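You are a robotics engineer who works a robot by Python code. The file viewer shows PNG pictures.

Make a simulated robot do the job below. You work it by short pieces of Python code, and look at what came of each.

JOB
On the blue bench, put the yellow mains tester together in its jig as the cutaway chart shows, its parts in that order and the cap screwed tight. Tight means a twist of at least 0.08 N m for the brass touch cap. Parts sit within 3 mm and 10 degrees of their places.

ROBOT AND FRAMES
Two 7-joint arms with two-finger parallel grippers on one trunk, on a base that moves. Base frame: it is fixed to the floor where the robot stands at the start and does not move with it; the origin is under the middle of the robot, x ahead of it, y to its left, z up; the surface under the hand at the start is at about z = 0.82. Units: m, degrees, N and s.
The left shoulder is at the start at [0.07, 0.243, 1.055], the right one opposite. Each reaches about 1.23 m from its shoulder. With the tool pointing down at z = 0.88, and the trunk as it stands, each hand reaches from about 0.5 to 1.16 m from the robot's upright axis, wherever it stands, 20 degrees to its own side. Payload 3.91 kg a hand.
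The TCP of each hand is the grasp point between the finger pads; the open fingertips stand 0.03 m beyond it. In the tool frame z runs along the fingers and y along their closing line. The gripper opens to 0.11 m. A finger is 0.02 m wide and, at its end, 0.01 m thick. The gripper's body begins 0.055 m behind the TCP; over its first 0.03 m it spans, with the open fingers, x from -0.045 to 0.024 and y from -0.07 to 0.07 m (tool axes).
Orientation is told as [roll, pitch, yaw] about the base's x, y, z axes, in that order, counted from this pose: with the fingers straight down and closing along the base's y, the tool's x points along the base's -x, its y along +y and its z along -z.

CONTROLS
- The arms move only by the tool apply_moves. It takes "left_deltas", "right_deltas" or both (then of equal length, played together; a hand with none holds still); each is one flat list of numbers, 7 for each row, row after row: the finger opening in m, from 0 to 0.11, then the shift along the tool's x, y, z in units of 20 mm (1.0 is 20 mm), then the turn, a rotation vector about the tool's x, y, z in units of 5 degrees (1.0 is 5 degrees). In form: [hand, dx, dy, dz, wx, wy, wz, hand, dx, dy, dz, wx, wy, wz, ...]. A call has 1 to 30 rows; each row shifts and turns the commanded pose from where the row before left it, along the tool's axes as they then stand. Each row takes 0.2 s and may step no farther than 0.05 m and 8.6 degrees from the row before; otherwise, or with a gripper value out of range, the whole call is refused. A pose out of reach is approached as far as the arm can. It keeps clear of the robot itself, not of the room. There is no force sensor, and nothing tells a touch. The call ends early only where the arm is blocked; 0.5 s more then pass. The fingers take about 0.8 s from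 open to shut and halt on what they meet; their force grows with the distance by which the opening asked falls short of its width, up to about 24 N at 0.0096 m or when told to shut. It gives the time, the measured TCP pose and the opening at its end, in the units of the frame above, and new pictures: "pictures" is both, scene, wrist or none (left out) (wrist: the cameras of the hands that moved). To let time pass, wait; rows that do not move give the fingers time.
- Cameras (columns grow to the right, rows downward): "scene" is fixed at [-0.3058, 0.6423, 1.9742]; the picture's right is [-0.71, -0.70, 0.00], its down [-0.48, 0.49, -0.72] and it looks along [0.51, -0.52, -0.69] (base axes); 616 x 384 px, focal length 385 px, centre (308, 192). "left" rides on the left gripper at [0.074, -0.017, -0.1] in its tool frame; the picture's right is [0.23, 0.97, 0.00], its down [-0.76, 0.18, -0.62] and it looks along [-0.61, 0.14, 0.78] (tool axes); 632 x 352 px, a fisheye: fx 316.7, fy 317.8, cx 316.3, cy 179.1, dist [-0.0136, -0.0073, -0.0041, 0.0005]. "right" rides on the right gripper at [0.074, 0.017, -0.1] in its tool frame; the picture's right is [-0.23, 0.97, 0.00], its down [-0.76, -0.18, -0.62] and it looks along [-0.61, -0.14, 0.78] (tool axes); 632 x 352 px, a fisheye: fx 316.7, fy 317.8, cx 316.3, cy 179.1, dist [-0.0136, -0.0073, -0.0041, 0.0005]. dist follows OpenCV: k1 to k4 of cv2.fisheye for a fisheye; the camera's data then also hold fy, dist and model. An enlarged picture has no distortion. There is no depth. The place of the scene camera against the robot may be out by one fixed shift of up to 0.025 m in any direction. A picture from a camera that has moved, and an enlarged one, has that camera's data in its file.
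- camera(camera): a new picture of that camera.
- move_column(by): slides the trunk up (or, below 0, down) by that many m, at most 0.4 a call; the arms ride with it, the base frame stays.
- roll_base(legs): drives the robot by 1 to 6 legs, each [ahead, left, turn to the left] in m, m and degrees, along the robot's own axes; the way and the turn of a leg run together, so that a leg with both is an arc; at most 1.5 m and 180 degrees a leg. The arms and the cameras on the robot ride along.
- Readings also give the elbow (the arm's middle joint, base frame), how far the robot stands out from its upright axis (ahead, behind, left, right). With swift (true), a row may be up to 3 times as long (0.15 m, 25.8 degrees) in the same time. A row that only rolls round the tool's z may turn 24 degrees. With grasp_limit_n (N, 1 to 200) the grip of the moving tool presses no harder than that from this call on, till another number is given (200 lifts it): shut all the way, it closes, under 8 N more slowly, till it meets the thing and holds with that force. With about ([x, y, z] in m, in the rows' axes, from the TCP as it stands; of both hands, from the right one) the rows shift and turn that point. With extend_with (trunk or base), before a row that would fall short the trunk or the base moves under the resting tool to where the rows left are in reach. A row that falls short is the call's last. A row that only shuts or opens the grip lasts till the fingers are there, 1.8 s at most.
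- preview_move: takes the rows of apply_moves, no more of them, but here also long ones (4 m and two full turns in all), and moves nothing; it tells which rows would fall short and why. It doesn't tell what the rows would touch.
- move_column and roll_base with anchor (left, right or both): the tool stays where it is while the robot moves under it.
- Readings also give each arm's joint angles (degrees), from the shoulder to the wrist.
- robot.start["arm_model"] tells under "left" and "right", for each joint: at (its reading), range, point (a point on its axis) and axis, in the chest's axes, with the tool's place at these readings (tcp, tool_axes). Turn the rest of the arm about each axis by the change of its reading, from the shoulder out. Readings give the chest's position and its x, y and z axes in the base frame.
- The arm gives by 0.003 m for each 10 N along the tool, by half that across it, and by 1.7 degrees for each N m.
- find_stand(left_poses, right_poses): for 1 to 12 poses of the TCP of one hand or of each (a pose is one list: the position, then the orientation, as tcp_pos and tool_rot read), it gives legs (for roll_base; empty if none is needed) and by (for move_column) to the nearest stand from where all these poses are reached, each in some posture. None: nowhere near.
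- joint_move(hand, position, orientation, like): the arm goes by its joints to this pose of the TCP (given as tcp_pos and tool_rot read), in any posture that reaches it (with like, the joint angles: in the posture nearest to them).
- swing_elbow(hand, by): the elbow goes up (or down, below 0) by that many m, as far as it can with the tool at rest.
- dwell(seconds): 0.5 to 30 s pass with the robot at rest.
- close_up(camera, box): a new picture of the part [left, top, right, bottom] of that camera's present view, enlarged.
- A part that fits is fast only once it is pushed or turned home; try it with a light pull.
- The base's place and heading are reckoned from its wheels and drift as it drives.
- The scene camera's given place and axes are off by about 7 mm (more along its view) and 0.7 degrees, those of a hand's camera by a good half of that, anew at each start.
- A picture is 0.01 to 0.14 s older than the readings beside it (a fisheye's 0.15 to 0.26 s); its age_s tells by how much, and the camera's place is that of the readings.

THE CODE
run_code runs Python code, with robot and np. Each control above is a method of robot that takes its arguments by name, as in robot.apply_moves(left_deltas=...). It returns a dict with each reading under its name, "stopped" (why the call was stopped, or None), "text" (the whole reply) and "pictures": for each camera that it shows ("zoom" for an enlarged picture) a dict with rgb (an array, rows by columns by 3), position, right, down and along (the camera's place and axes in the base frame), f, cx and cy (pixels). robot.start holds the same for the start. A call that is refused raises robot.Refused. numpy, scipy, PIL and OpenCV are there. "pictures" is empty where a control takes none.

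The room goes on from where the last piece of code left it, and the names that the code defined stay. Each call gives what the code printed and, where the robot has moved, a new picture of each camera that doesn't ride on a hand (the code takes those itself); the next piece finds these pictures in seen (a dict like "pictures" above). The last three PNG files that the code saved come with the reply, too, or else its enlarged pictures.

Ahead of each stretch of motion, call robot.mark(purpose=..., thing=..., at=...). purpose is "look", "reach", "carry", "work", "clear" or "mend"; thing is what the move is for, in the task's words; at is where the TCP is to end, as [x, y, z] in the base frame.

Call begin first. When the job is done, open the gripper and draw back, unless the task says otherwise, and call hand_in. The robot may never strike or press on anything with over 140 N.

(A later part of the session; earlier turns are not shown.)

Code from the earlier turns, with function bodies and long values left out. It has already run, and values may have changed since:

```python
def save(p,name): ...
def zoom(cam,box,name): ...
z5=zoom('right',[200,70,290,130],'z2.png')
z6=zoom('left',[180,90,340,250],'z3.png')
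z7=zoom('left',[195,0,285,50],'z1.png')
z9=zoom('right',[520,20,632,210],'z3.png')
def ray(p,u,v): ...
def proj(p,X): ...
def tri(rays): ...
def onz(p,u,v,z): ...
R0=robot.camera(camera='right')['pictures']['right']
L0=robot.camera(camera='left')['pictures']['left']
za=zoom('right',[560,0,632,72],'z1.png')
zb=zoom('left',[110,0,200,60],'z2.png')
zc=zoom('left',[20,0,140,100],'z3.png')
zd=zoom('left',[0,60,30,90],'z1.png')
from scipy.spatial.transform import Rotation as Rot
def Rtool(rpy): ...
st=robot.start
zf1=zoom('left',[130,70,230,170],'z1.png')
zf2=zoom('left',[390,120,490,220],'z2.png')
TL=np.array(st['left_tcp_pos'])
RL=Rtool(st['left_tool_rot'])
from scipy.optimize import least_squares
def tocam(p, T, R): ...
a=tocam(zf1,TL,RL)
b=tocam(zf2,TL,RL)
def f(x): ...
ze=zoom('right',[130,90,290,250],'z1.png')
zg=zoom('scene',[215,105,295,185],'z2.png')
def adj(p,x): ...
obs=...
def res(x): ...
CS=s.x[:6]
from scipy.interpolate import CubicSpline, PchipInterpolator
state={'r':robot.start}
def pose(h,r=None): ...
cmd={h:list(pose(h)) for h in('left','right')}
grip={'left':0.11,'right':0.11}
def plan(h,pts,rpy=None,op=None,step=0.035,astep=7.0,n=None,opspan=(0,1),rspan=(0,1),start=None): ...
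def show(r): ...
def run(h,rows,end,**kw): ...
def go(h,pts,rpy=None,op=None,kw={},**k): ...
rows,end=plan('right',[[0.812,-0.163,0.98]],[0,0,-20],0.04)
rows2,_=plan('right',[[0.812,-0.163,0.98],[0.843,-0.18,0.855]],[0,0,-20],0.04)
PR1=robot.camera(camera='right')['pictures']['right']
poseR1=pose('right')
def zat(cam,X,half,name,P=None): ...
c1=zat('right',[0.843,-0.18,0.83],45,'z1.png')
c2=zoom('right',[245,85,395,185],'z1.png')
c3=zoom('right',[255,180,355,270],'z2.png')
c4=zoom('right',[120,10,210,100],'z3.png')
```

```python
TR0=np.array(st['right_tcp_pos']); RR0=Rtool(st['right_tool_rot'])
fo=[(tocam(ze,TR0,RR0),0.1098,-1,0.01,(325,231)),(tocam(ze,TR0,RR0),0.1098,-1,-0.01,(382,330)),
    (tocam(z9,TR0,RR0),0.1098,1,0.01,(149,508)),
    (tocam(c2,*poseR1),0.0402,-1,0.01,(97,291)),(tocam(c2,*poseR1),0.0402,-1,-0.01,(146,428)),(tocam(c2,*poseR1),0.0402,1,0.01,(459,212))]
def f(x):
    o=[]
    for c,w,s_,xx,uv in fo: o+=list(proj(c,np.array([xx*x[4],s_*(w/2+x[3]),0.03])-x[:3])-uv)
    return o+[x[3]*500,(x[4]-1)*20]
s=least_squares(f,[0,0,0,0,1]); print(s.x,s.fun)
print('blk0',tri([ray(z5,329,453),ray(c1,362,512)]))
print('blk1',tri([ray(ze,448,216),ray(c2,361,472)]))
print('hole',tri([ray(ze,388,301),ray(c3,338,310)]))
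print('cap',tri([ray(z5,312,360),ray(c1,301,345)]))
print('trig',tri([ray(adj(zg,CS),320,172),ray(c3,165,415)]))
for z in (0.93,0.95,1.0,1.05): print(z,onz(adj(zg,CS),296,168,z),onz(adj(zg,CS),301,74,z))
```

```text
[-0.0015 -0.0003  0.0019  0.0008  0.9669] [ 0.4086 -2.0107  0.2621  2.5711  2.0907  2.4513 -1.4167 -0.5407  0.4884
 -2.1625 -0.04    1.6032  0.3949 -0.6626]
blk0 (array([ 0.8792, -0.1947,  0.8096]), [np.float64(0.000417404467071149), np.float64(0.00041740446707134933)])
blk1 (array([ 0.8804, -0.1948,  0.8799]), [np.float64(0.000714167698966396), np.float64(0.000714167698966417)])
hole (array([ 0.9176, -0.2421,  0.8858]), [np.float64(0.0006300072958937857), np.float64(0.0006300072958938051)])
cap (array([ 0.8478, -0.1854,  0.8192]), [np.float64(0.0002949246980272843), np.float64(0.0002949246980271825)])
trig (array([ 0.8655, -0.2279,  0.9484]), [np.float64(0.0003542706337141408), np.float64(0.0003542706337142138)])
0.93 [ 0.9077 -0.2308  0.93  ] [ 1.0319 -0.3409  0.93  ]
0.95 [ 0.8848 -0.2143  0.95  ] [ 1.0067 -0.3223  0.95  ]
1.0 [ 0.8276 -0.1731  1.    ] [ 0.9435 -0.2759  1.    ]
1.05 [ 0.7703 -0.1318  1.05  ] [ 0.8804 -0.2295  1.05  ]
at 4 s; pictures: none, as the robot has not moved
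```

```python
def cadj(p,x):
    A=np.c_[p['right'],p['down'],p['along']]; q=dict(p); q['position']=p['position']+A@x[:3]
    B=A@Rot.from_rotvec(x[3:6]).as_matrix(); q['right'],q['down'],q['along']=B.T
    return q
FO={'R':fo,'L':[(a,0.1099,-1,0.01,(433,186)),(a,0.1099,-1,-0.01,(437,378)),(b,0.1099,1,0.01,(236,150)),(b,0.1099,1,-0.01,(144,322))]}
obs.pop('etop'); obs.pop('top')
obs['cap'].append(('R',c1,301,345)); obs['blk0'].append(('R',c1,362,512)); obs['blk1'].append(('R',c2,361,472)); obs['hole'].append(('R',c3,338,310)); obs['chart0'].append(('R',c1,521,480))
def BA(verbose=True):
    names=list(obs); keys=[]
    def key(c,p): return (c,)+tuple(np.round(p['position'],4))
    for n in names:
        for c,p,u,v in obs[n]:
            if c!='S' and key(c,p) not in keys: keys.append(key(c,p))
    nk=len(keys); o0=20+6*nk
    def res(x):
        C={'S':x[:6],'L':x[6:12],'R':x[12:18]}; D=x[20:o0].reshape(-1,6); P=x[o0:].reshape(-1,3); o=[]
        for n,X in zip(names,P):
            for c,p,u,v in obs[n]:
                q=adj(p,C[c]) if c=='S' else cadj(p,C[c]+D[keys.index(key(c,p))])
                o+=list((proj(q,X)-[u,v])/2.0)
        for c in 'LR':
            for p,w,s_,xx,uv in FO[c]: o+=list((proj(cadj(p,C[c]),np.array([xx*(1+x[19]),s_*(w/2+x[18]),0.03]))-uv)/3)
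        o+=list(x[:3]/0.015)+list(x[3:6]/0.008)+list(x[6:9]/0.003)+list(x[9:12]/0.005)+list(x[12:15]/0.003)+list(x[15:18]/0.005)+[x[18]/0.001,x[19]/0.05]
        o+=list((D/np.array([.0003]*3+[.001]*3)).ravel())
        return np.array(o)
    x0=np.r_[np.zeros(o0),np.concatenate([tri([ray(p,u,v) for c,p,u,v in obs[n]])[0] for n in names])]
    s=least_squares(res,x0,loss='soft_l1',x_scale=0.002)
    P=dict(zip(names,s.x[o0:].reshape(-1,3)))
    if verbose: print(s.x[:18].reshape(3,6),s.x[18:20],'maxres',np.abs(s.fun).max(),np.argmax(np.abs(s.fun)),'rms',np.sqrt((s.fun**2).mean()))
    return {'S':s.x[:6],'L':s.x[6:12],'R':s.x[12:18]},P,dict(zip(keys,s.x[20:o0].reshape(-1,6)))
CC,PT,DD=BA(); CS=CC['S']
for n in PT: print(n,PT[n])
capxy=PT['cap'][:2]
off=cmd['right'][0]-pose('right')[0]; print('off',off)
r=go('right',[[capxy[0]-0.004,capxy[1]+0.003,0.93],[capxy[0]+off[0],capxy[1]+off[1],0.878]],None,0.036,step=0.03)
PR2=robot.camera(camera='right')['pictures']['right']; save(PR2,'r.png'); poseR2=pose('right')
c5=zat('right',[capxy[0],capxy[1],0.84],65,'z1.png')
sg2=zat('scene',[0.86,-0.2,0.90],35,'z2.png')
```

```text
[[-0.0023  0.0018  0.0177  0.0005 -0.001  -0.0068]
 [ 0.      0.0011  0.0057  0.0044  0.0048 -0.0013]
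 [ 0.0007  0.0003  0.0011  0.0002 -0.0041  0.0026]] [ 0.0011 -0.0289] maxres 1.886196901323974 154 rms 0.3876342452738401
neon [0.6126 0.3703 0.8453]
spring [0.616  0.3342 0.8349]
res [0.6198 0.2981 0.837 ]
rk1 [0.6364 0.2821 0.8271]
rk2 [0.6256 0.3896 0.8267]
rk3 [0.5958 0.3862 0.8261]
screw [0.6446 0.5075 0.8311]
screw2 [0.6511 0.4401 0.8303]
jt1 [0.631  0.4521 0.9205]
jt2 [0.627  0.4909 0.9208]
jt3 [0.6657 0.4948 0.922 ]
cap [ 0.8443 -0.1834  0.8286]
blk0 [ 0.8752 -0.1928  0.8178]
chart0 [ 0.8803 -0.1699  0.8232]
blk1 [ 0.8767 -0.1933  0.8865]
blk2 [ 0.9436 -0.1853  0.8886]
blk3 [ 0.8967 -0.3855  0.884 ]
hole [ 0.9166 -0.2425  0.8868]
chartB [0.8375 0.2636 0.8167]
chartBtop [0.9724 0.2704 1.0678]
n1 [0.8556 0.4628 0.8851]
n2 [0.8818 0.4654 0.9332]
off [ 0.0019  0.0021 -0.001 ]
t 5.3 stopped None
left [0.6329, 0.5796, 1.2239] [-0.1, 0.2, 0.0] 0.1099 j [137.3, 72.7, -107.0, 97.8, 108.0, -115.7, 27.1] el [0.2094, 0.7483, 1.1925]
right [0.8468, -0.1825, 0.8791] [-0.2, 0.0, -20.1] 0.0356 j [96.0, 39.8, -96.2, 93.2, -85.9, 87.1, -107.0] el [0.5063, -0.5652, 1.0944]
chest [0.009, 0.0029, 1.0532]
at 6 s; pictures: scene, r.png, z1.png, z2.png
```

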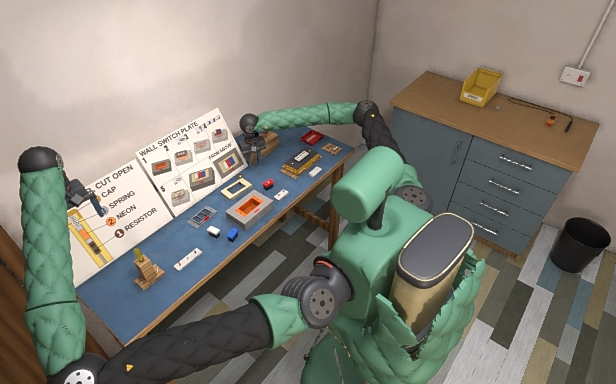

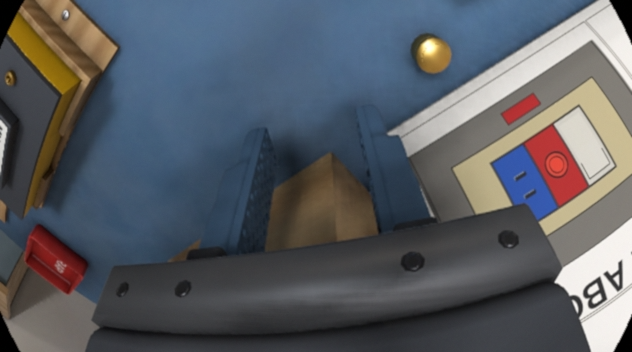

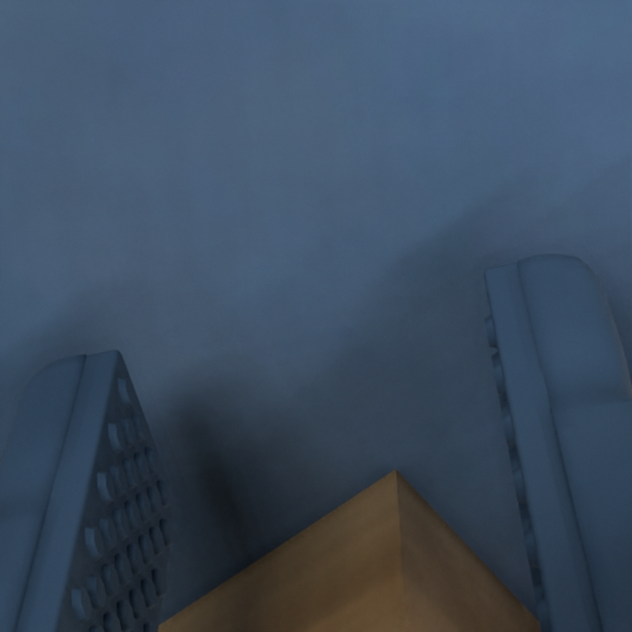

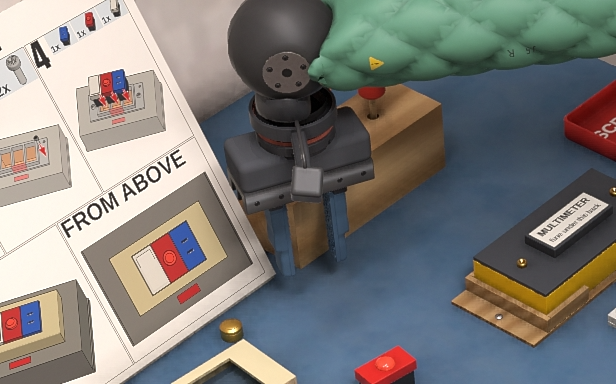

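```python
Xc=onz(cadj(PR2,CC['R']),432,54,0.829); print(Xc)
c6=zoom('right',[387,9,477,99],'z1.png')
sg3=zat('scene',Xc,22,'z2.png')
PR2b=robot.camera(camera='right')['pictures']['right']; save(PR2b,'r.png')
```

```text
[ 0.8477 -0.1156  0.829 ]
at 6 s; pictures: z1.png, z2.png, r.png
```

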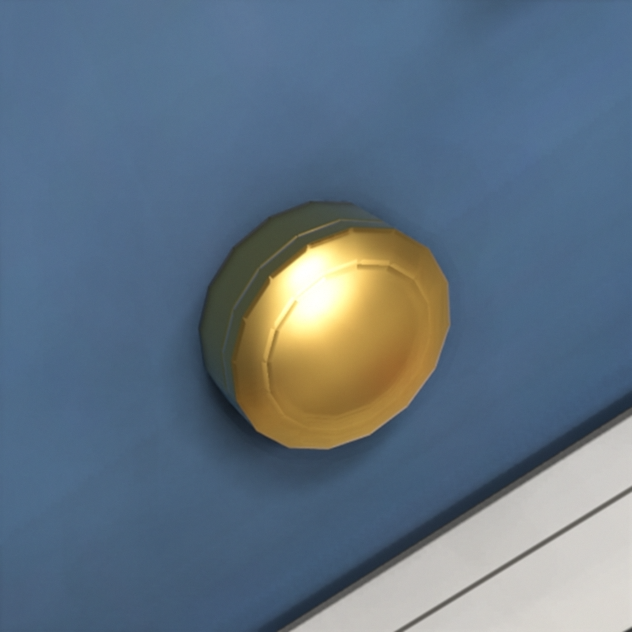

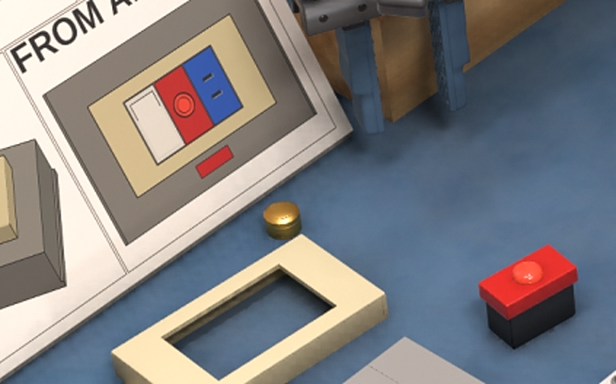

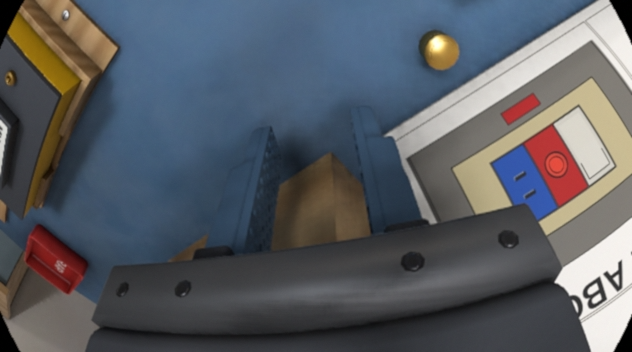

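```python
c7=zoom('right',[387,9,477,99],'z1.png')
print(np.abs(c7['rgb'].astype(int)-c6['rgb']).mean())
r=robot.camera(camera='right'); print(r['text'][:900])
CR=CC['R']
print('cap rim',[onz(cadj(c7,CR),u,v,0.8285) for u,v in((233,360),(450,318),(360,228),(320,449))])
print('cap',tri([ray(cadj(c7,CR),341,338),ray(adj(sg3,CS),281,212)]))
print('chart foot',onz(cadj(c7,CR),632,409,0.824),onz(cadj(c7,CR),280,631,0.824))
c8=zoom('right',[300,120,420,200],'z2.png')
print('frame corner',onz(adj(sg3,CS),302,235,0.828),onz(adj(sg3,CS),386,294,0.828),onz(adj(sg3,CS),112,353,0.828))
```

```text
7.629026631682957
taken
cap rim [array([ 0.8461, -0.1188,  0.8285]), array([ 0.8534, -0.1013,  0.8285]), array([ 0.8417, -0.1058,  0.8285]), array([ 0.8583, -0.1148,  0.8285])]
cap (array([ 0.8584, -0.1055,  0.8154]), [np.float64(0.003120897057887541), np.float64(0.003120897057887704)])
chart foot [ 0.8733 -0.0879  0.824 ] [ 0.8767 -0.1235  0.824 ]
frame corner [ 0.8273 -0.0929  0.828 ] [ 0.7603 -0.094   0.828 ] [0.8255 0.0305 0.828 ]
at 6 s; pictures: z1.png, z2.png
```

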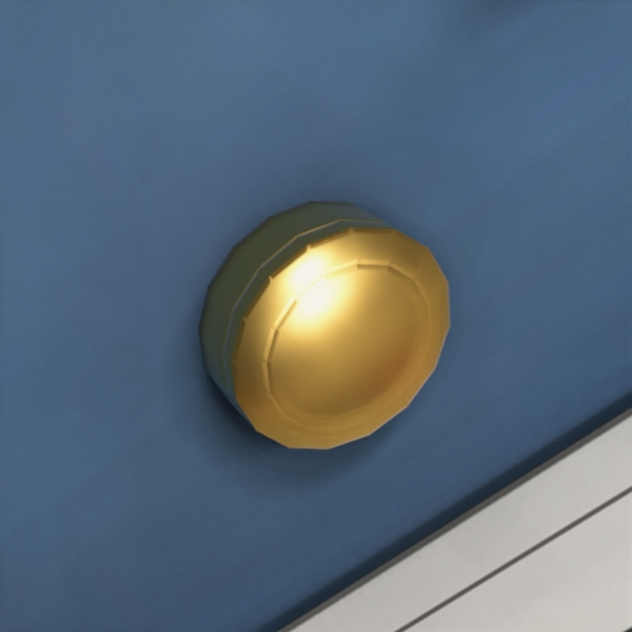

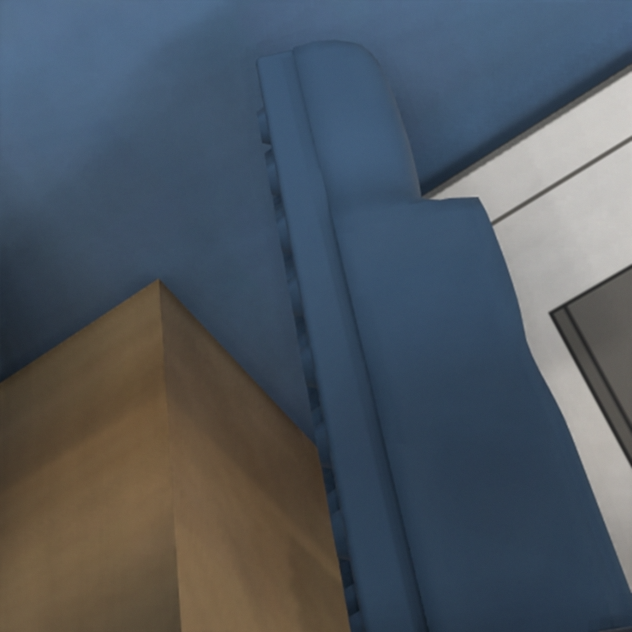

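```python
c9=zoom('right',[50,5,130,75],'z1.png')
zs=zat('scene',[0.76,-0.30,0.83],18,'z2.png')
c10=zoom('right',[440,0,530,40],'z3.png')
```

```text
at 6 s; pictures: z1.png, z2.png, z3.png
```

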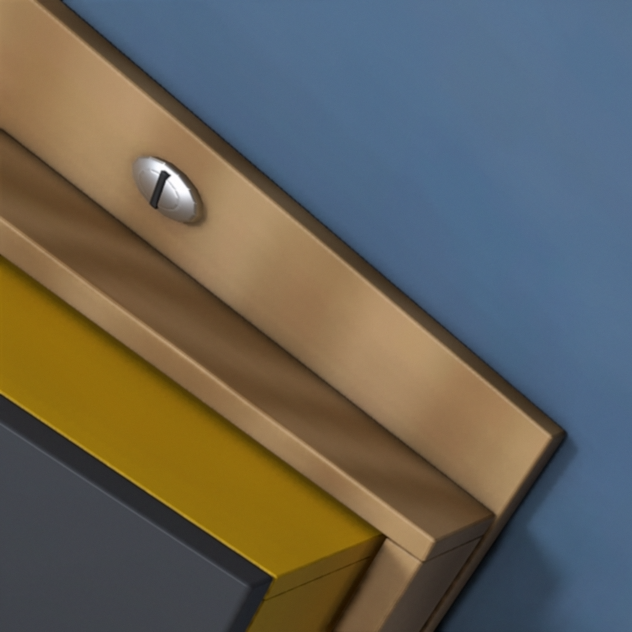

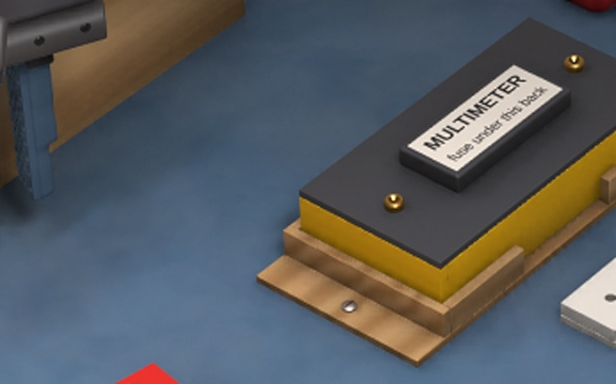

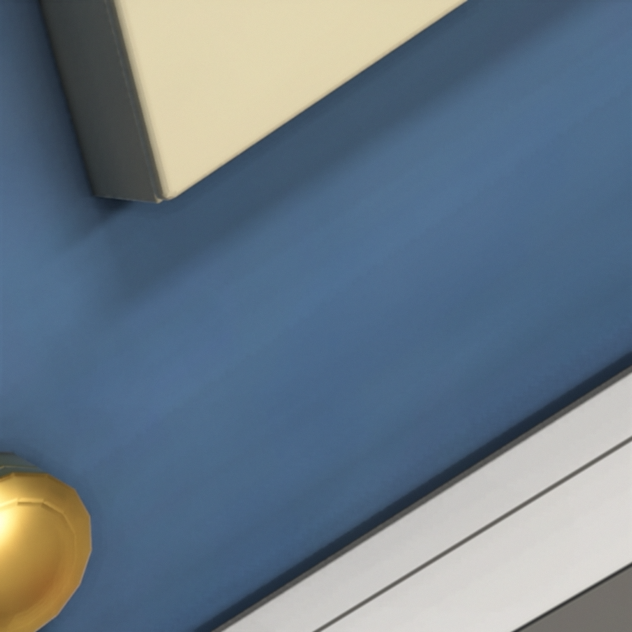

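```python
obs['blk0'].append(('R',c8,159,281))
obs['mm1']=[('R',c4,514,381),('R',c9,566,434)]
obs['mms']=[('R',c4,237,199),('R',c9,162,190),('S',zs,348,306)]
obs['mm2']=[('R',c4,444,452),('R',c9,494,515)]
obs['fr']=[('R',c10,163,201),('S',sg3,302,235)]
CC,PT,DD=BA(); CS=CC['S']; CR=CC['R']
for n in ('blk0','blk1','cap','mm1','mms','mm2','fr','chart0','rk1','res'): print(n,PT[n])
# cap: fit bottom and top rims in the close view
def circ_fit(views,z0,fixz=None,r0=0.01):
    # views: list of (cam, [(u,v)...]); returns centre xyz and radius
    def f(x):
        o=[]
        for p,uv in views:
            for u,v in uv:
                X=onz(p,u,v,x[2] if fixz is None else fixz); o.append((np.hypot(*(X[:2]-x[:2]))-x[3])*1000)
        return o+[(x[2]-z0)*0.01]
    p,uv=views[0]; c=np.mean([onz(p,u,v,z0) for u,v in uv],axis=0)
    s=least_squares(f,[c[0],c[1],z0,r0]); return s.x,np.abs(s.fun).max()
top=[(233,360),(244,320),(270,278),(309,245),(353,228),(395,229),(429,248),(448,281),(450,320),(438,362),(411,402),(372,433),(329,448),(288,448),(255,430),(235,398)]
bot=[(199,331),(208,291),(232,249),(269,217),(311,201),(351,203),(204,368)]
q=cadj(c7,CR); zt=PT['blk0'][2]
print(circ_fit([(q,bot)],zt,zt))
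for h in (0.008,0.010,0.012): print(h,circ_fit([(q,top)],zt+h,zt+h))
```

```text
[[-0.005  -0.0001  0.0179  0.0012 -0.0026 -0.0052]
 [ 0.0001  0.0007  0.0056  0.0021  0.0044 -0.002 ]
 [ 0.0005 -0.0003  0.0011 -0.0037 -0.0028  0.0029]] [ 0.0011 -0.028 ] maxres 1.8794195136417464 174 rms 0.4427666867535558
blk0 [ 0.8766 -0.1927  0.8187]
blk1 [ 0.8775 -0.193   0.8874]
cap [ 0.8455 -0.1832  0.8293]
mm1 [ 0.7465 -0.2548  0.815 ]
mms [ 0.7014 -0.2669  0.8222]
mm2 [ 0.7478 -0.2733  0.8195]
fr [ 0.8236 -0.0891  0.8342]
chart0 [ 0.8816 -0.1697  0.824 ]
rk1 [0.6375 0.2818 0.8268]
res [0.621  0.2979 0.8367]
(array([ 0.8496, -0.1105,  0.8187,  0.0095]), np.float64(0.074951956823225))
0.008 (array([ 0.8509, -0.1099,  0.8267,  0.0096]), np.float64(0.13045592586640592))
0.01 (array([ 0.85  , -0.1103,  0.8287,  0.0095]), np.float64(0.12872584781229227))
0.012 (array([ 0.8491, -0.1107,  0.8307,  0.0094]), np.float64(0.12699576975843013))
at 6 s; pictures: none, as the robot has not moved
```

```python
_plan=plan
def plan(h,*a,**k):
    rows,end=_plan(h,*a,**k); A=np.array(rows).reshape(-1,7); last=grip[h]; fin=end[2]
    for i in range(len(A)):
        o=A[i,0]
        if abs(fin-o)<0.004 and abs(o-last)>1e-9: o=fin
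        if abs(o-last)<0.004 and o!=fin: o=last
        A[i,0]=o; last=o
    return [float(v) for v in A.ravel()],end
robot.mark(purpose='reach',thing='brass touch cap',at=[0.8496,-0.1105,0.851])
r=go('right',[[0.8485,-0.125,0.876],[0.8496,-0.1100,0.865]],[0,0,4],None,step=0.025,astep=6)
PR3=robot.camera(camera='right')['pictures']['right']; save(PR3,'r.png'); poseR3=pose('right')
c11=zat('right',[0.8496,-0.1105,0.83],55,'z1.png')
sg4=zat('scene',[0.85,-0.11,0.87],30,'z2.png')
print(proj(cadj(c11,CR),[0.8496,-0.1105,0.829]))
```

```text
t 7.1 stopped None
left [0.6334, 0.5795, 1.2238] [-0.1, 0.2, 0.0] 0.1099 j [137.5, 72.5, -106.9, 97.5, 108.1, -116.0, 27.2] el [0.2083, 0.7488, 1.1912]
right [0.8494, -0.1103, 0.8653] [0.0, -0.1, 4.4] 0.0356 j [95.4, 33.8, -96.3, 91.3, -86.0, 86.0, -127.2] el [0.5377, -0.5129, 1.0895]
chest [0.0109, 0.0036, 1.0512]
[316.7505 318.7736]
at 7 s; pictures: scene, r.png, z1.png, z2.png
```

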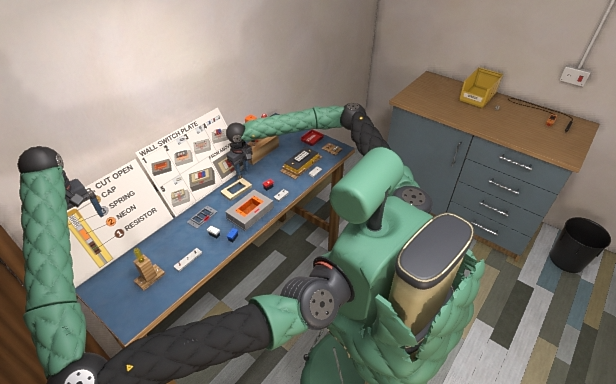

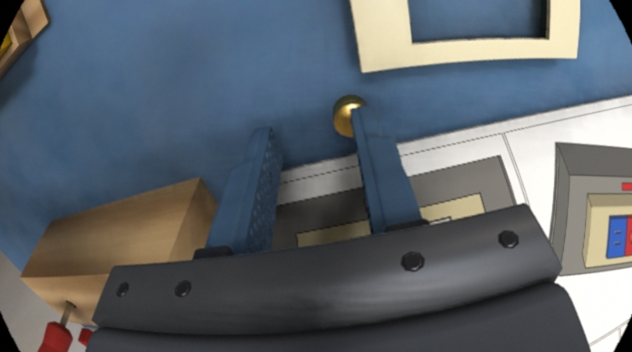

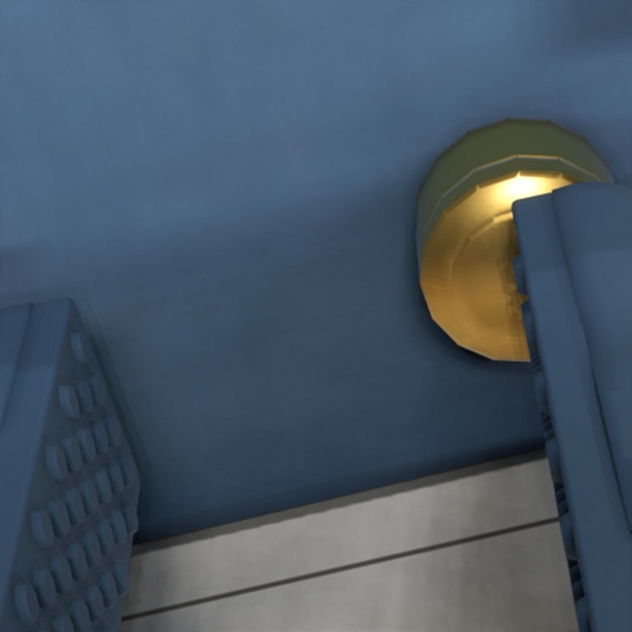

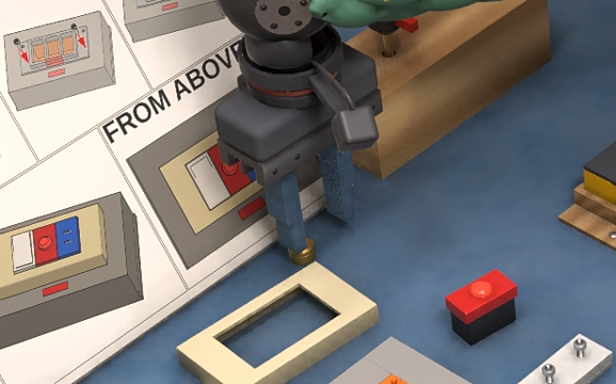

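```python
c12=zoom('right',[300,70,400,170],'z1.png')
r=robot.dwell(seconds=1.0); show(r); state['r']={**state['r'],**r}
c13=zoom('right',[300,70,400,170],'z2.png')
sg5=zat('scene',[0.85,-0.09,0.84],16,'z3.png')
```

```text
t 8.1 stopped None
left [0.6331, 0.5795, 1.2239] [-0.1, 0.2, 0.0] 0.1099 j [137.5, 72.5, -106.9, 97.5, 108.1, -116.0, 27.2] el [0.2083, 0.7488, 1.1912]
right [0.8493, -0.1105, 0.8655] [0.1, -0.2, 4.4] 0.0356 j [95.4, 33.8, -96.3, 91.3, -86.0, 86.0, -127.1] el [0.5375, -0.5151, 1.0913]
chest [0.0107, 0.0036, 1.0512]
at 8 s; pictures: scene, z1.png, z2.png, z3.png
```

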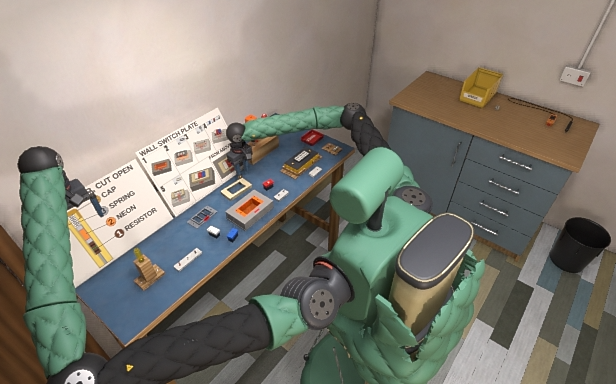

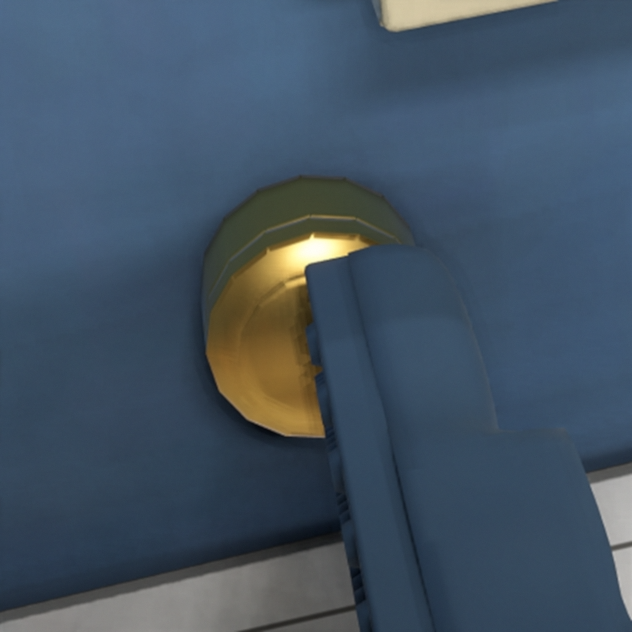

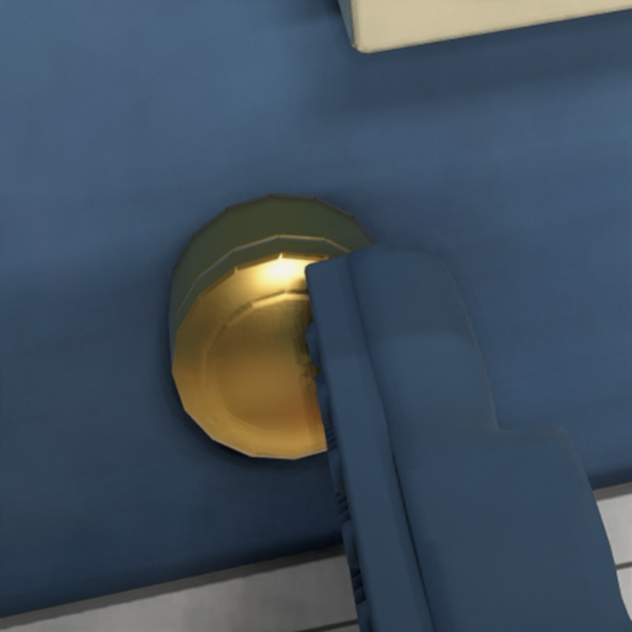

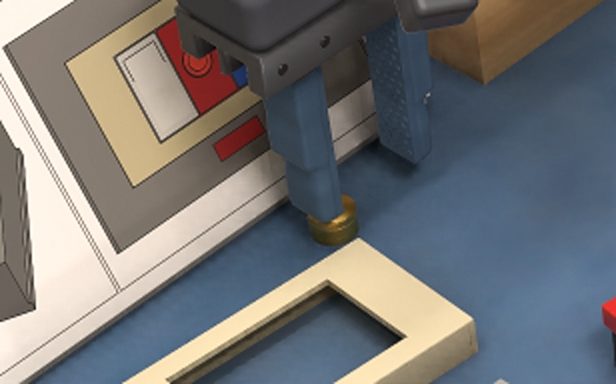

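```python
c14=zoom('right',[150,140,240,220],'z1.png')
c15=zoom('right',[0,0,80,50],'z2.png')
c16=zoom('right',[245,90,375,190],'z3.png')
poseR3=pose('right')
top=[(171,369),(177,330),(200,296),(237,268),(281,254),(184,407),(212,439),(250,457),(294,458),(326,450)]
bot=[(174,271),(194,236),(228,208),(271,195),(314,197),(352,215)]
q=cadj(c13,CR)
for zt in (0.816,0.818,0.820):
    print(circ_fit([(q,bot)],zt,zt),circ_fit([(q,top)],zt+.011,zt+.011))
```

```text
(array([ 0.8504, -0.0947,  0.816 ,  0.0095]), np.float64(0.028264582141078465)) (array([ 0.8505, -0.0949,  0.827 ,  0.0095]), np.float64(0.12817280290522948))
(array([ 0.8494, -0.0947,  0.818 ,  0.0094]), np.float64(0.02788022636641095)) (array([ 0.8494, -0.0949,  0.829 ,  0.0093]), np.float64(0.12628894890794745))
(array([ 0.8483, -0.0947,  0.82  ,  0.0093]), np.float64(0.02749587058132122)) (array([ 0.8482, -0.095 ,  0.831 ,  0.0092]), np.float64(0.12440509491038788))
at 8 s; pictures: z1.png, z2.png, z3.png
```

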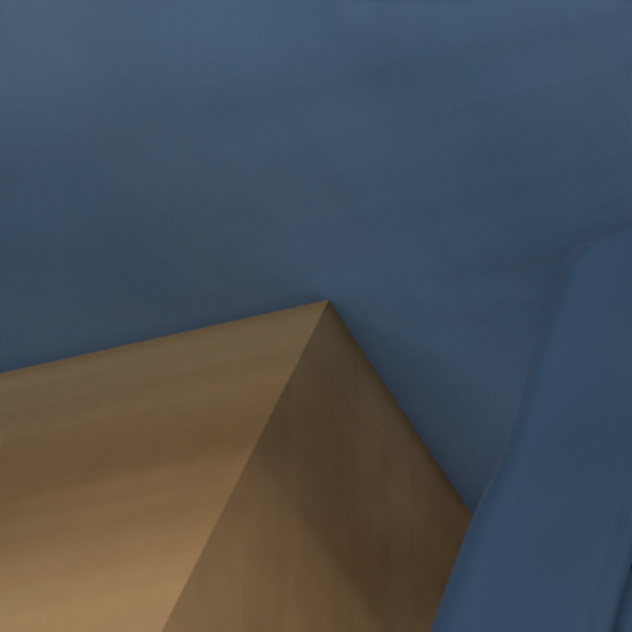

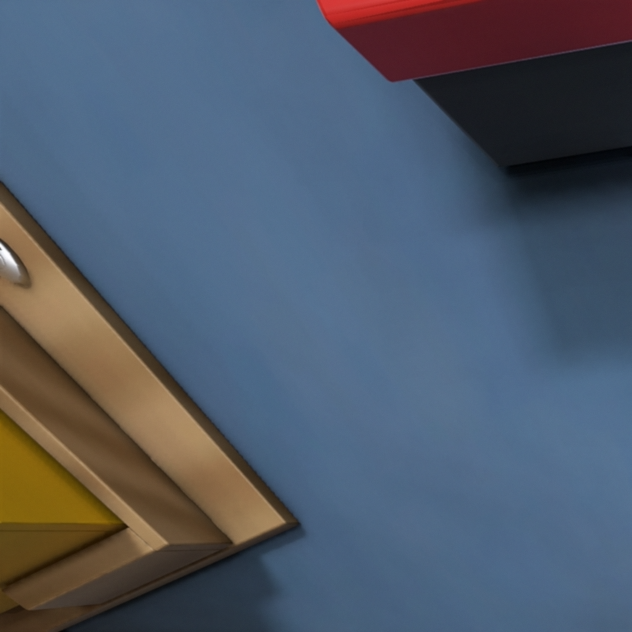

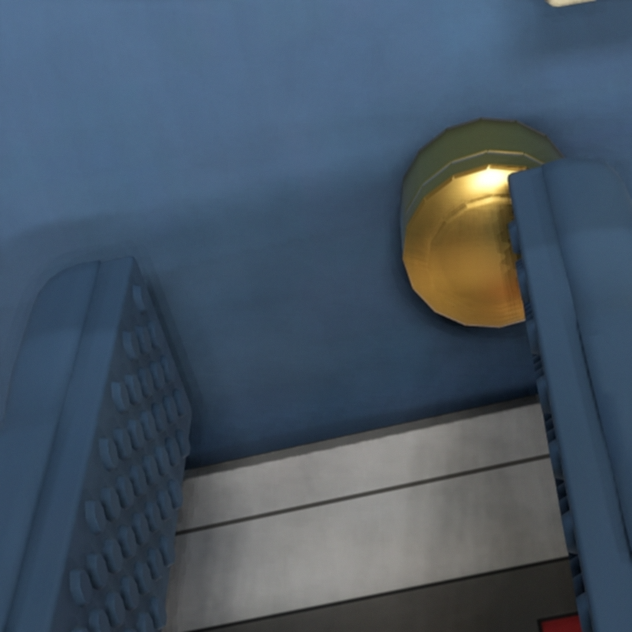

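```python
for n in list(obs): obs[n]=[o for o in obs[n] if not any(o[1] is c for c in (c8,c9,c10))]
obs['blk0'].append(('R',c14,328,300)); obs['mm1'].append(('R',c15,299,524)); obs['mm2'].append(('R',c15,233,544)); obs['fr'].append(('R',c13,360,51))
FO['R']+= [(tocam(c16,*poseR3),0.0356,-1,0.01,(133,257)),(tocam(c16,*poseR3),0.0356,1,0.01,(509,175)),(tocam(c16,*poseR3),0.0356,-1,-0.01,(191,410))]
CC,PT,DD=BA(); CS=CC['S']; CR=CC['R']
for n in ('blk0','blk1','cap','mm1','mms','mm2','fr','chart0','rk1','res'): print(n,PT[n])
q=cadj(c13,CR); zt=(PT['blk0'][2]+PT['mm1'][2])/2
print(circ_fit([(q,bot)],zt,zt))
```

```text
[[ 0.0009  0.0016  0.0217  0.0007  0.0018 -0.006 ]
 [-0.0001  0.001   0.0057  0.0036  0.0058 -0.0017]
 [ 0.0006  0.0003  0.0004 -0.0017 -0.0022  0.0036]] [ 0.001  -0.0331] maxres 1.9092822270973817 178 rms 0.44890057965360813
blk0 [ 0.8764 -0.1923  0.8173]
blk1 [ 0.8778 -0.193   0.8863]
cap [ 0.8454 -0.1829  0.8282]
mm1 [ 0.7456 -0.2537  0.816 ]
mms [ 0.7007 -0.2653  0.8244]
mm2 [ 0.7471 -0.2728  0.8198]
fr [ 0.8229 -0.0875  0.8345]
chart0 [ 0.8816 -0.1693  0.8229]
rk1 [0.6369 0.2828 0.8277]
res [0.6204 0.2989 0.8377]
(array([ 0.8503, -0.0944,  0.8166,  0.0095]), np.float64(0.028684212262999886))
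at 8 s; pictures: none, as the robot has not moved
```

```python
import time
def settle(): time.sleep(0.5)
robot.mark(purpose='reach',thing='brass touch cap',at=[0.8503,-0.0944,0.850])
r=go('right',[[0.8503,-0.0975,0.864],[0.8505,-0.0942,0.8498]],None,None,n=4)
settle()
rr=robot.camera(camera='right'); print(rr.keys())
c17=zoom('right',[245,85,375,185],'z1.png')
```

```text
t 9.5 stopped None
left [0.6329, 0.5795, 1.224] [-0.1, 0.2, 0.0] 0.1099 j [137.5, 72.5, -106.9, 97.6, 108.1, -116.0, 27.2] el [0.2083, 0.7488, 1.1912]
right [0.8506, -0.0942, 0.8507] [0.1, -0.2, 4.4] 0.0356 j [94.3, 32.4, -96.5, 90.8, -86.8, 85.2, -126.2] el [0.5444, -0.5052, 1.0834]
chest [0.0106, 0.0037, 1.0512]
dict_keys(['stopped', 'text', 'taken', 'pictures'])
at 10 s; pictures: scene, z1.png
```

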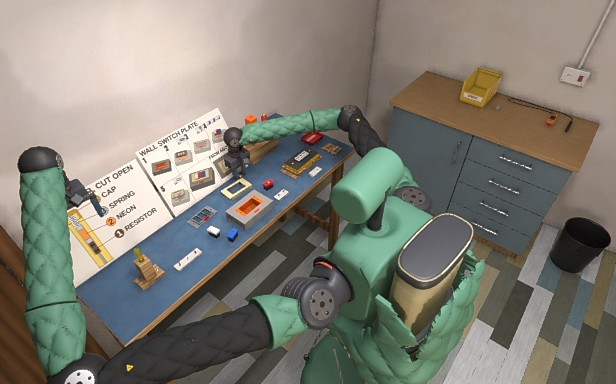

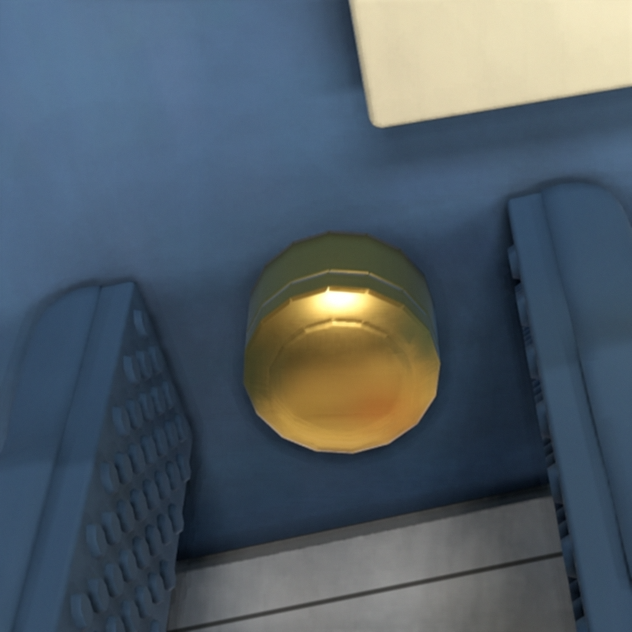

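```python
top17=[(245,372),(249,342),(262,317),(290,297),(326,287),(367,289),(403,303),(429,331),(440,364),(435,397),(416,426),(386,446),(351,453),(314,451),(281,437),(256,410)]
bot17=[(268,265),(296,243),(331,233),(367,235),(399,249),(423,274),(251,295)]
q=cadj(c17,CR)
xb,e=circ_fit([(q,bot17)],0.8166,0.8166); xt,e2=circ_fit([(q,top17)],0.8276,0.8276); print(xb,e,xt,e2)
T,R=pose('right'); print(R.T@(xb[:3]-T))
if np.abs((R.T@(xb[:3]-T))[:2]).max()<0.002:
    r=run('right',[0,0,0,0,0,0,0],(cmd['right'][0],cmd['right'][1],0.0),grasp_limit_n=14)
    settle(); c18=zoom('right',[260,85,360,185],'z1.png')
```

```text
[ 0.8532 -0.0958  0.8166  0.0097] 0.049736697324423776 [ 0.8532 -0.0958  0.8276  0.0098] 0.21594817026585056
[-0.0024 -0.0019  0.0341]
at 10 s; pictures: none, as the robot has not moved
```

```python
c18=zoom('right',[245,85,375,185],'z1.png')
print(c17['age_s'],c18['age_s'],c17['position'],c18['position'],c17['along'],c18['along'])
print(robot.camera(camera='right')['taken'])
```

```text
0.246 0.246 [ 0.7749 -0.0837  0.9508] [ 0.7749 -0.0837  0.9508] [ 0.617  -0.094  -0.7813] [ 0.617  -0.094  -0.7813]
at 10 s; pictures: z1.png
```

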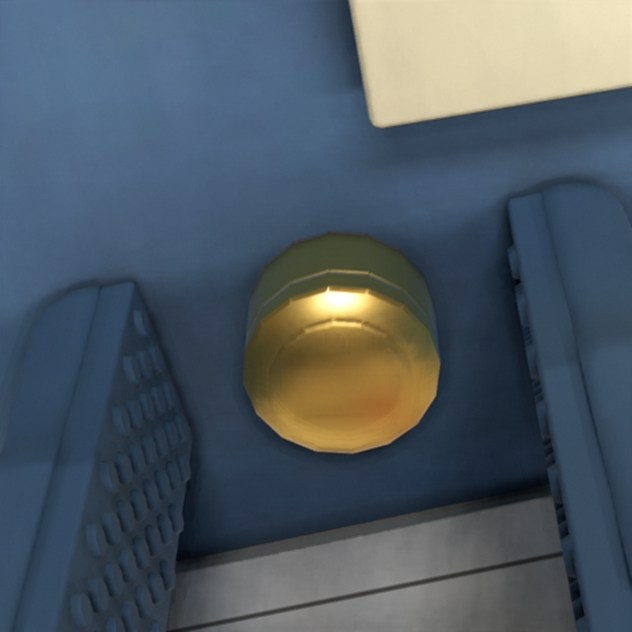

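```python
r=robot.dwell(seconds=0.5); show(r); state['r']={**state['r'],**r}
c18=zoom('right',[245,85,375,185],'z1.png'); print(c18['position'],c18['along'])
print(circ_fit([(cadj(c13,CR),bot),(cadj(c17,CR),bot17)],0.8166))
print(circ_fit([(cadj(c13,CR),top),(cadj(c17,CR),top17)],0.8276))
print(tri([ray(cadj(c13,CR),360,51),ray(cadj(c17,CR),374,126)]))
```

```text
t 10.0 stopped None
left [0.6331, 0.5795, 1.2239] [-0.1, 0.2, 0.0] 0.1099 j [137.5, 72.5, -106.9, 97.6, 108.1, -116.0, 27.2] el [0.2083, 0.7488, 1.1912]
right [0.8508, -0.0941, 0.8502] [0.1, -0.2, 4.4] 0.0356 j [94.3, 32.4, -96.5, 90.8, -86.8, 85.2, -126.2] el [0.5467, -0.4988, 1.0803]
chest [0.0107, 0.0037, 1.0512]
[ 0.7751 -0.0836  0.9503] [ 0.6169 -0.0939 -0.7814]
(array([ 0.8405, -0.0944,  0.8369,  0.0082]), np.float64(0.996321476804363))
(array([ 0.8406, -0.0942,  0.8465,  0.0084]), np.float64(1.285443577976891))
(array([ 0.8184, -0.0882,  0.8487]), [np.float64(0.000801635989445619), np.float64(0.0008016359894455705)])
at 10 s; pictures: scene, z1.png
```

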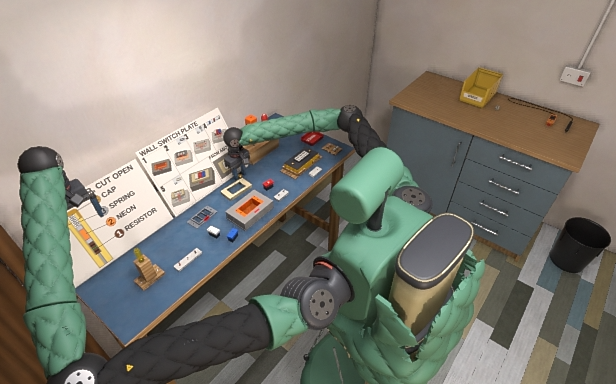

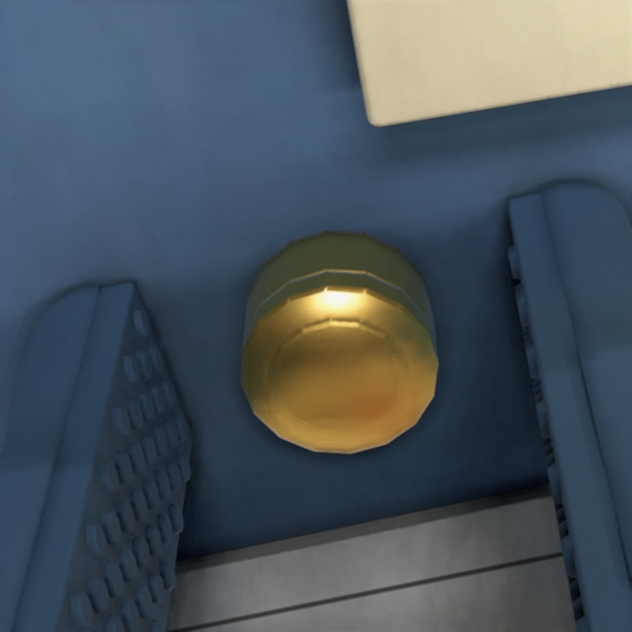

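```python
P4=robot.camera(camera='right')['pictures']['right']; save(P4,'r.png'); poseR4=pose('right')
c19=zat('right',PT['blk0'],40,'z1.png'); print(proj(cadj(c19,CR),PT['blk0']))
c20=zoom('right',[0,0,80,50],'z2.png'); print(proj(cadj(c20,CR),PT['mm1']),proj(cadj(c20,CR),PT['mm2']))
print(proj(cadj(c18,CR),PT['fr']),proj(cadj(c13,CR),PT['fr']),proj(cadj(c14,CR),PT['blk0']))
print(DD)
```

```text
[346.7604 312.3205]
[179.8918 520.8725] [105.9572 542.9894]
[381.6439  96.9097] [357.3806  49.9917] [324.7298 300.4702]
{('L', np.float64(0.5598), np.float64(0.563), np.float64(1.324)): array([ 0.    , -0.    ,  0.    ,  0.0001,  0.0002,  0.0002]), ('R', np.float64(0.6531), np.float64(-0.0039), np.float64(1.3197)): array([-0.0001, -0.    , -0.    ,  0.0001, -0.0005, -0.0002]), ('R', np.float64(0.7451), np.float64(-0.1223), np.float64(1.0805)): array([ 0.0004, -0.    ,  0.0001, -0.0001,  0.0012,  0.0001]), ('R', np.float64(0.7729), np.float64(-0.0983), np.float64(0.9641)): array([-0.0001, -0.    , -0.0001, -0.    , -0.0004,  0.0001])}
at 10 s; pictures: r.png, z1.png, z2.png
```

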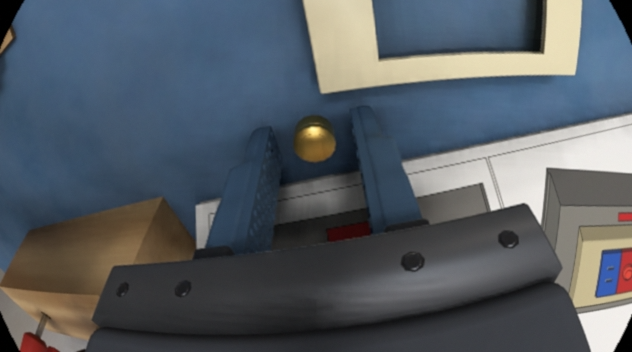

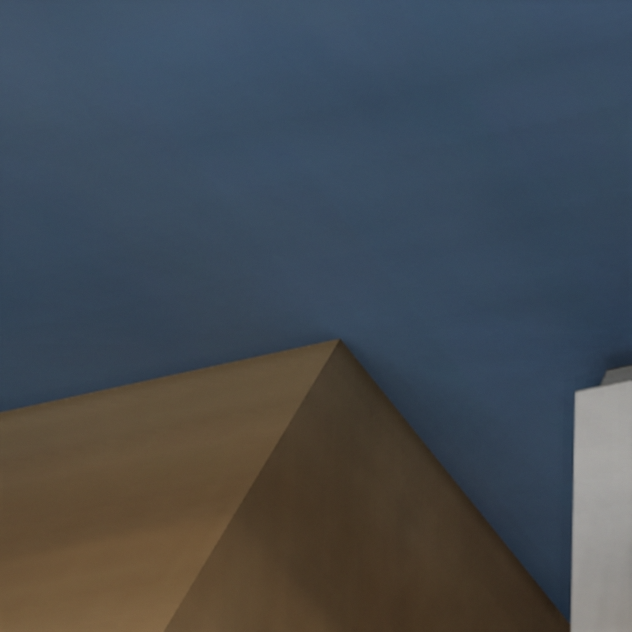

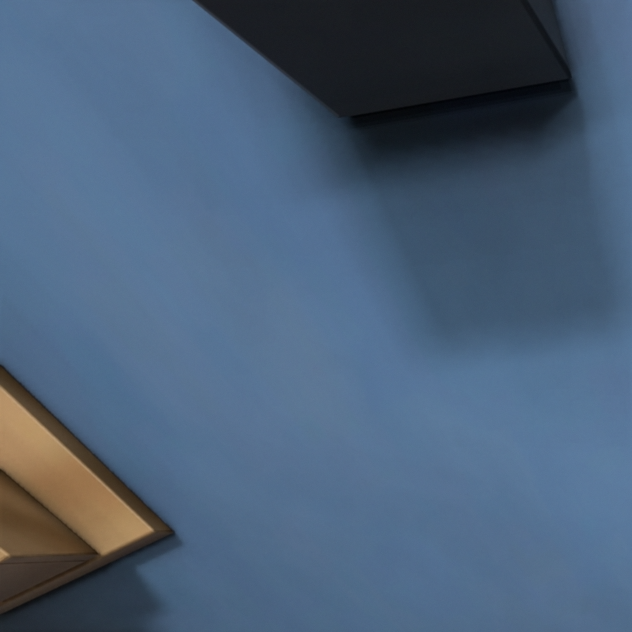

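```python
LFT=robot.camera(camera='left')['pictures']['left']
for nm,p,ps in(('R0',R0,(TR0,RR0)),('PR1',PR1,poseR1),('c4',c4,poseR1),('PR2',PR2,poseR2),('c9',c9,poseR2),('c11',c11,poseR3),('c12',c12,poseR3),('c13',c13,poseR3),('c16',c16,poseR3),('c17',c17,poseR4),('P4',P4,poseR4),('L0',L0,(TL,RL)),('Lnow',LFT,pose('left'))):
    q=tocam(p,*ps); print(nm,q['position'],q['right'],q['along'],p['age_s'])
```

```text
R0 [ 0.0755  0.0174 -0.0992] [-0.2258  0.9741 -0.001 ] [-0.6092 -0.1405  0.7804] 0.229
PR1 [ 0.0752  0.0181 -0.0999] [-0.2267  0.9739 -0.0006] [-0.6067 -0.1408  0.7823] 0.242
c4 [ 0.0752  0.0181 -0.0999] [-0.2267  0.9739 -0.0006] [-0.6067 -0.1408  0.7823] 0.242
PR2 [ 0.0749  0.0161 -0.0995] [-0.2255  0.9742 -0.0017] [-0.6085 -0.1395  0.7812] 0.226
c9 [ 0.0748  0.016  -0.0995] [-0.2255  0.9742 -0.0018] [-0.6085 -0.1394  0.7813] 0.227
c11 [ 0.0748  0.0184 -0.0986] [-0.2297  0.9732  0.0022] [-0.6061 -0.1449  0.7822] 0.244
c12 [ 0.0748  0.0184 -0.0986] [-0.2297  0.9732  0.0022] [-0.6061 -0.1449  0.7822] 0.244
c13 [ 0.0749  0.0182 -0.0988] [-0.231   0.9729  0.0016] [-0.606  -0.1452  0.7821] 0.245
c16 [ 0.0749  0.0182 -0.0988] [-0.231   0.9729  0.0016] [-0.606  -0.1452  0.7821] 0.245
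c17 [ 0.0745  0.0164 -0.1008] [-0.2284  0.9735  0.0006] [-0.6052 -0.1424  0.7832] 0.246
P4 [ 0.0743  0.0165 -0.1003] [-0.2283  0.9736  0.0005] [-0.6051 -0.1423  0.7833] 0.223
L0 [ 0.0736 -0.0164 -0.0999] [0.2272 0.9738 0.0015] [-0.6065  0.1404  0.7826] 0.217
Lnow [ 0.0736 -0.0165 -0.0998] [0.2273 0.9738 0.0008] [-0.607   0.1412  0.782 ] 0.211
at 10 s; pictures: none, as the robot has not moved
```

```python
def mount(sg):
    al=np.array([-0.6066,sg*-0.1414,0.7823]); al/=np.linalg.norm(al); ri=np.array([sg*-0.227,0.9739,0]); ri-=al*(ri@al); ri/=np.linalg.norm(ri)
    return np.array([0.074,sg*0.017,-0.1]),np.c_[ri,np.cross(al,ri),al]
MT={'R':mount(1),'L':mount(-1)}
def fix(p,c,ps):
    T,R=ps; p['position']=T+R@MT[c][0]; A=R@MT[c][1]; p['right'],p['down'],p['along']=A.T.copy(); p['hand']=c; p['ps']=(T.copy(),R.copy()); return p
for p in (R0,z5,z9,za,ze): fix(p,'R',(TR0,RR0))
for p in (L0,z6,z7,zb,zc,zd,zf1,zf2): fix(p,'L',(TL,RL))
for p in (PR1,c1,c2,c3,c4): fix(p,'R',poseR1)
for p in (c13,c14,c15,c16): fix(p,'R',poseR3)
for p in (P4,c18,c19,c20): fix(p,'R',poseR4)
I0=(np.zeros(3),np.eye(3))
for c in 'LR': FO[c]=[(fix(dict(p),c,I0),w,s_,xx,uv) for p,w,s_,xx,uv in FO[c]]
obs['blk0'].append(('R',c19,339,339)); obs['mm1'].append(('R',c20,175,533)); obs['mm2'].append(('R',c20,99,555)); obs['fr'].append(('R',c18,372,125)); obs['chart0'].append(('R',c19,576,392))
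obs['red']=[('R',c15,507,166),('R',c20,342,116)]
CC,PT,DD=BA(); CS=CC['S']; CR=CC['R']; CL=CC['L']
for n in ('blk0','blk1','cap','mm1','mms','mm2','fr','red','chart0','rk1','res','spring','neon'): print(n,PT[n])
print(DD.values())
bot18=[(u-2,v) for u,v in bot17]; top18=[(u-2,v) for u,v in top17]
zt=PT['blk0'][2]
print(circ_fit([(cadj(c13,CR),bot)],zt,zt),circ_fit([(cadj(c18,CR),bot18)],zt,zt))
xb,_=circ_fit([(cadj(c18,CR),bot18)],zt,zt);T,R=pose('right'); print(R.T@(xb[:3]-T))
```

```text
[[ 0.0009  0.0023  0.0199  0.0006  0.0003 -0.0066]
 [ 0.0004  0.001   0.0058  0.002   0.0044 -0.0031]
 [ 0.0009 -0.0017 -0.0009 -0.007  -0.0004  0.0044]] [ 0.0011 -0.0283] maxres 2.484284648560852 220 rms 0.4706921583414158
blk0 [ 0.8769 -0.192   0.8183]
blk1 [ 0.878  -0.1926  0.8872]
cap [ 0.8459 -0.1825  0.8291]
mm1 [ 0.7465 -0.2529  0.8174]
mms [ 0.7016 -0.2649  0.8247]
mm2 [ 0.7479 -0.2717  0.8215]
fr [ 0.8227 -0.0872  0.8355]
red [ 0.7105 -0.1532  0.8267]
chart0 [ 0.8821 -0.1689  0.824 ]
rk1 [0.6375 0.2832 0.8286]
res [0.621  0.2992 0.8386]
spring [0.6171 0.3352 0.8366]
neon [0.6137 0.3713 0.8472]
dict_values([array([ 0.    , -0.    ,  0.    ,  0.0001,  0.0001,  0.0002]), array([-0.0001,  0.    , -0.    ,  0.    , -0.0005, -0.0003]), array([ 0.0007,  0.    ,  0.0001, -0.0002,  0.0025,  0.0001]), array([-0.    ,  0.0002, -0.0001, -0.0003, -0.0002, -0.    ]), array([-0.0002, -0.0006, -0.0001,  0.0005, -0.0003,  0.0003])])
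(array([ 0.8495, -0.0941,  0.8183,  0.0095]), np.float64(0.029469882676201944)) (array([ 0.8509, -0.0941,  0.8183,  0.0096]), np.float64(0.05152846326894438))
[-0.     -0.0001  0.0319]
at 10 s; pictures: none, as the robot has not moved
```

```python
def shot(h,box,name):
    p=zoom(h,box,name); return fix(p,h[0].upper(),pose(h))
def full(h,name=None):
    p=robot.camera(camera=h)['pictures'][h]
    if name: save(p,name)
    return fix(p,h[0].upper(),pose(h))
def zx(h,X,half,name):
    P=cadj(full(h),CC[h[0].upper()]); u,v=proj(P,X); u=np.clip(u,half,632-half); v=np.clip(v,half,352-half)
    return shot(h,[int(u-half),int(v-half),int(u+half),int(v+half)],name)
def C(p): return cadj(p,CC[p['hand']]) if 'hand' in p else adj(p,CC['S'])
r=run('right',[0,0,0,0,0,0,0],(cmd['right'][0],cmd['right'][1],0.0),grasp_limit_n=14)
c21=shot('right',[260,85,360,185],'z1.png')
rows,end=plan('right',[[0.848,-0.092,0.89],[0.80,-0.03,0.97],[0.71,0.11,1.01]],[0,0,46],None,rspan=(0.2,1))
print(len(rows)//7,robot.preview_move(right_deltas=rows)['text'])
```

```text
t 11.2 stopped None
left [0.6331, 0.5795, 1.2239] [-0.1, 0.2, 0.0] 0.1099 j [137.5, 72.5, -106.9, 97.6, 108.1, -116.0, 27.2] el [0.2083, 0.7488, 1.1912]
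right [0.85, -0.0948, 0.8517] [-0.2, 0.0, 4.3] 0.0181 j [94.4, 32.2, -96.5, 90.6, -86.7, 85.5, -126.3] el [0.5457, -0.499, 1.0842]
chest [0.0107, 0.0037, 1.0512]
13 every row is in reach
at 11 s; pictures: scene, z1.png
```

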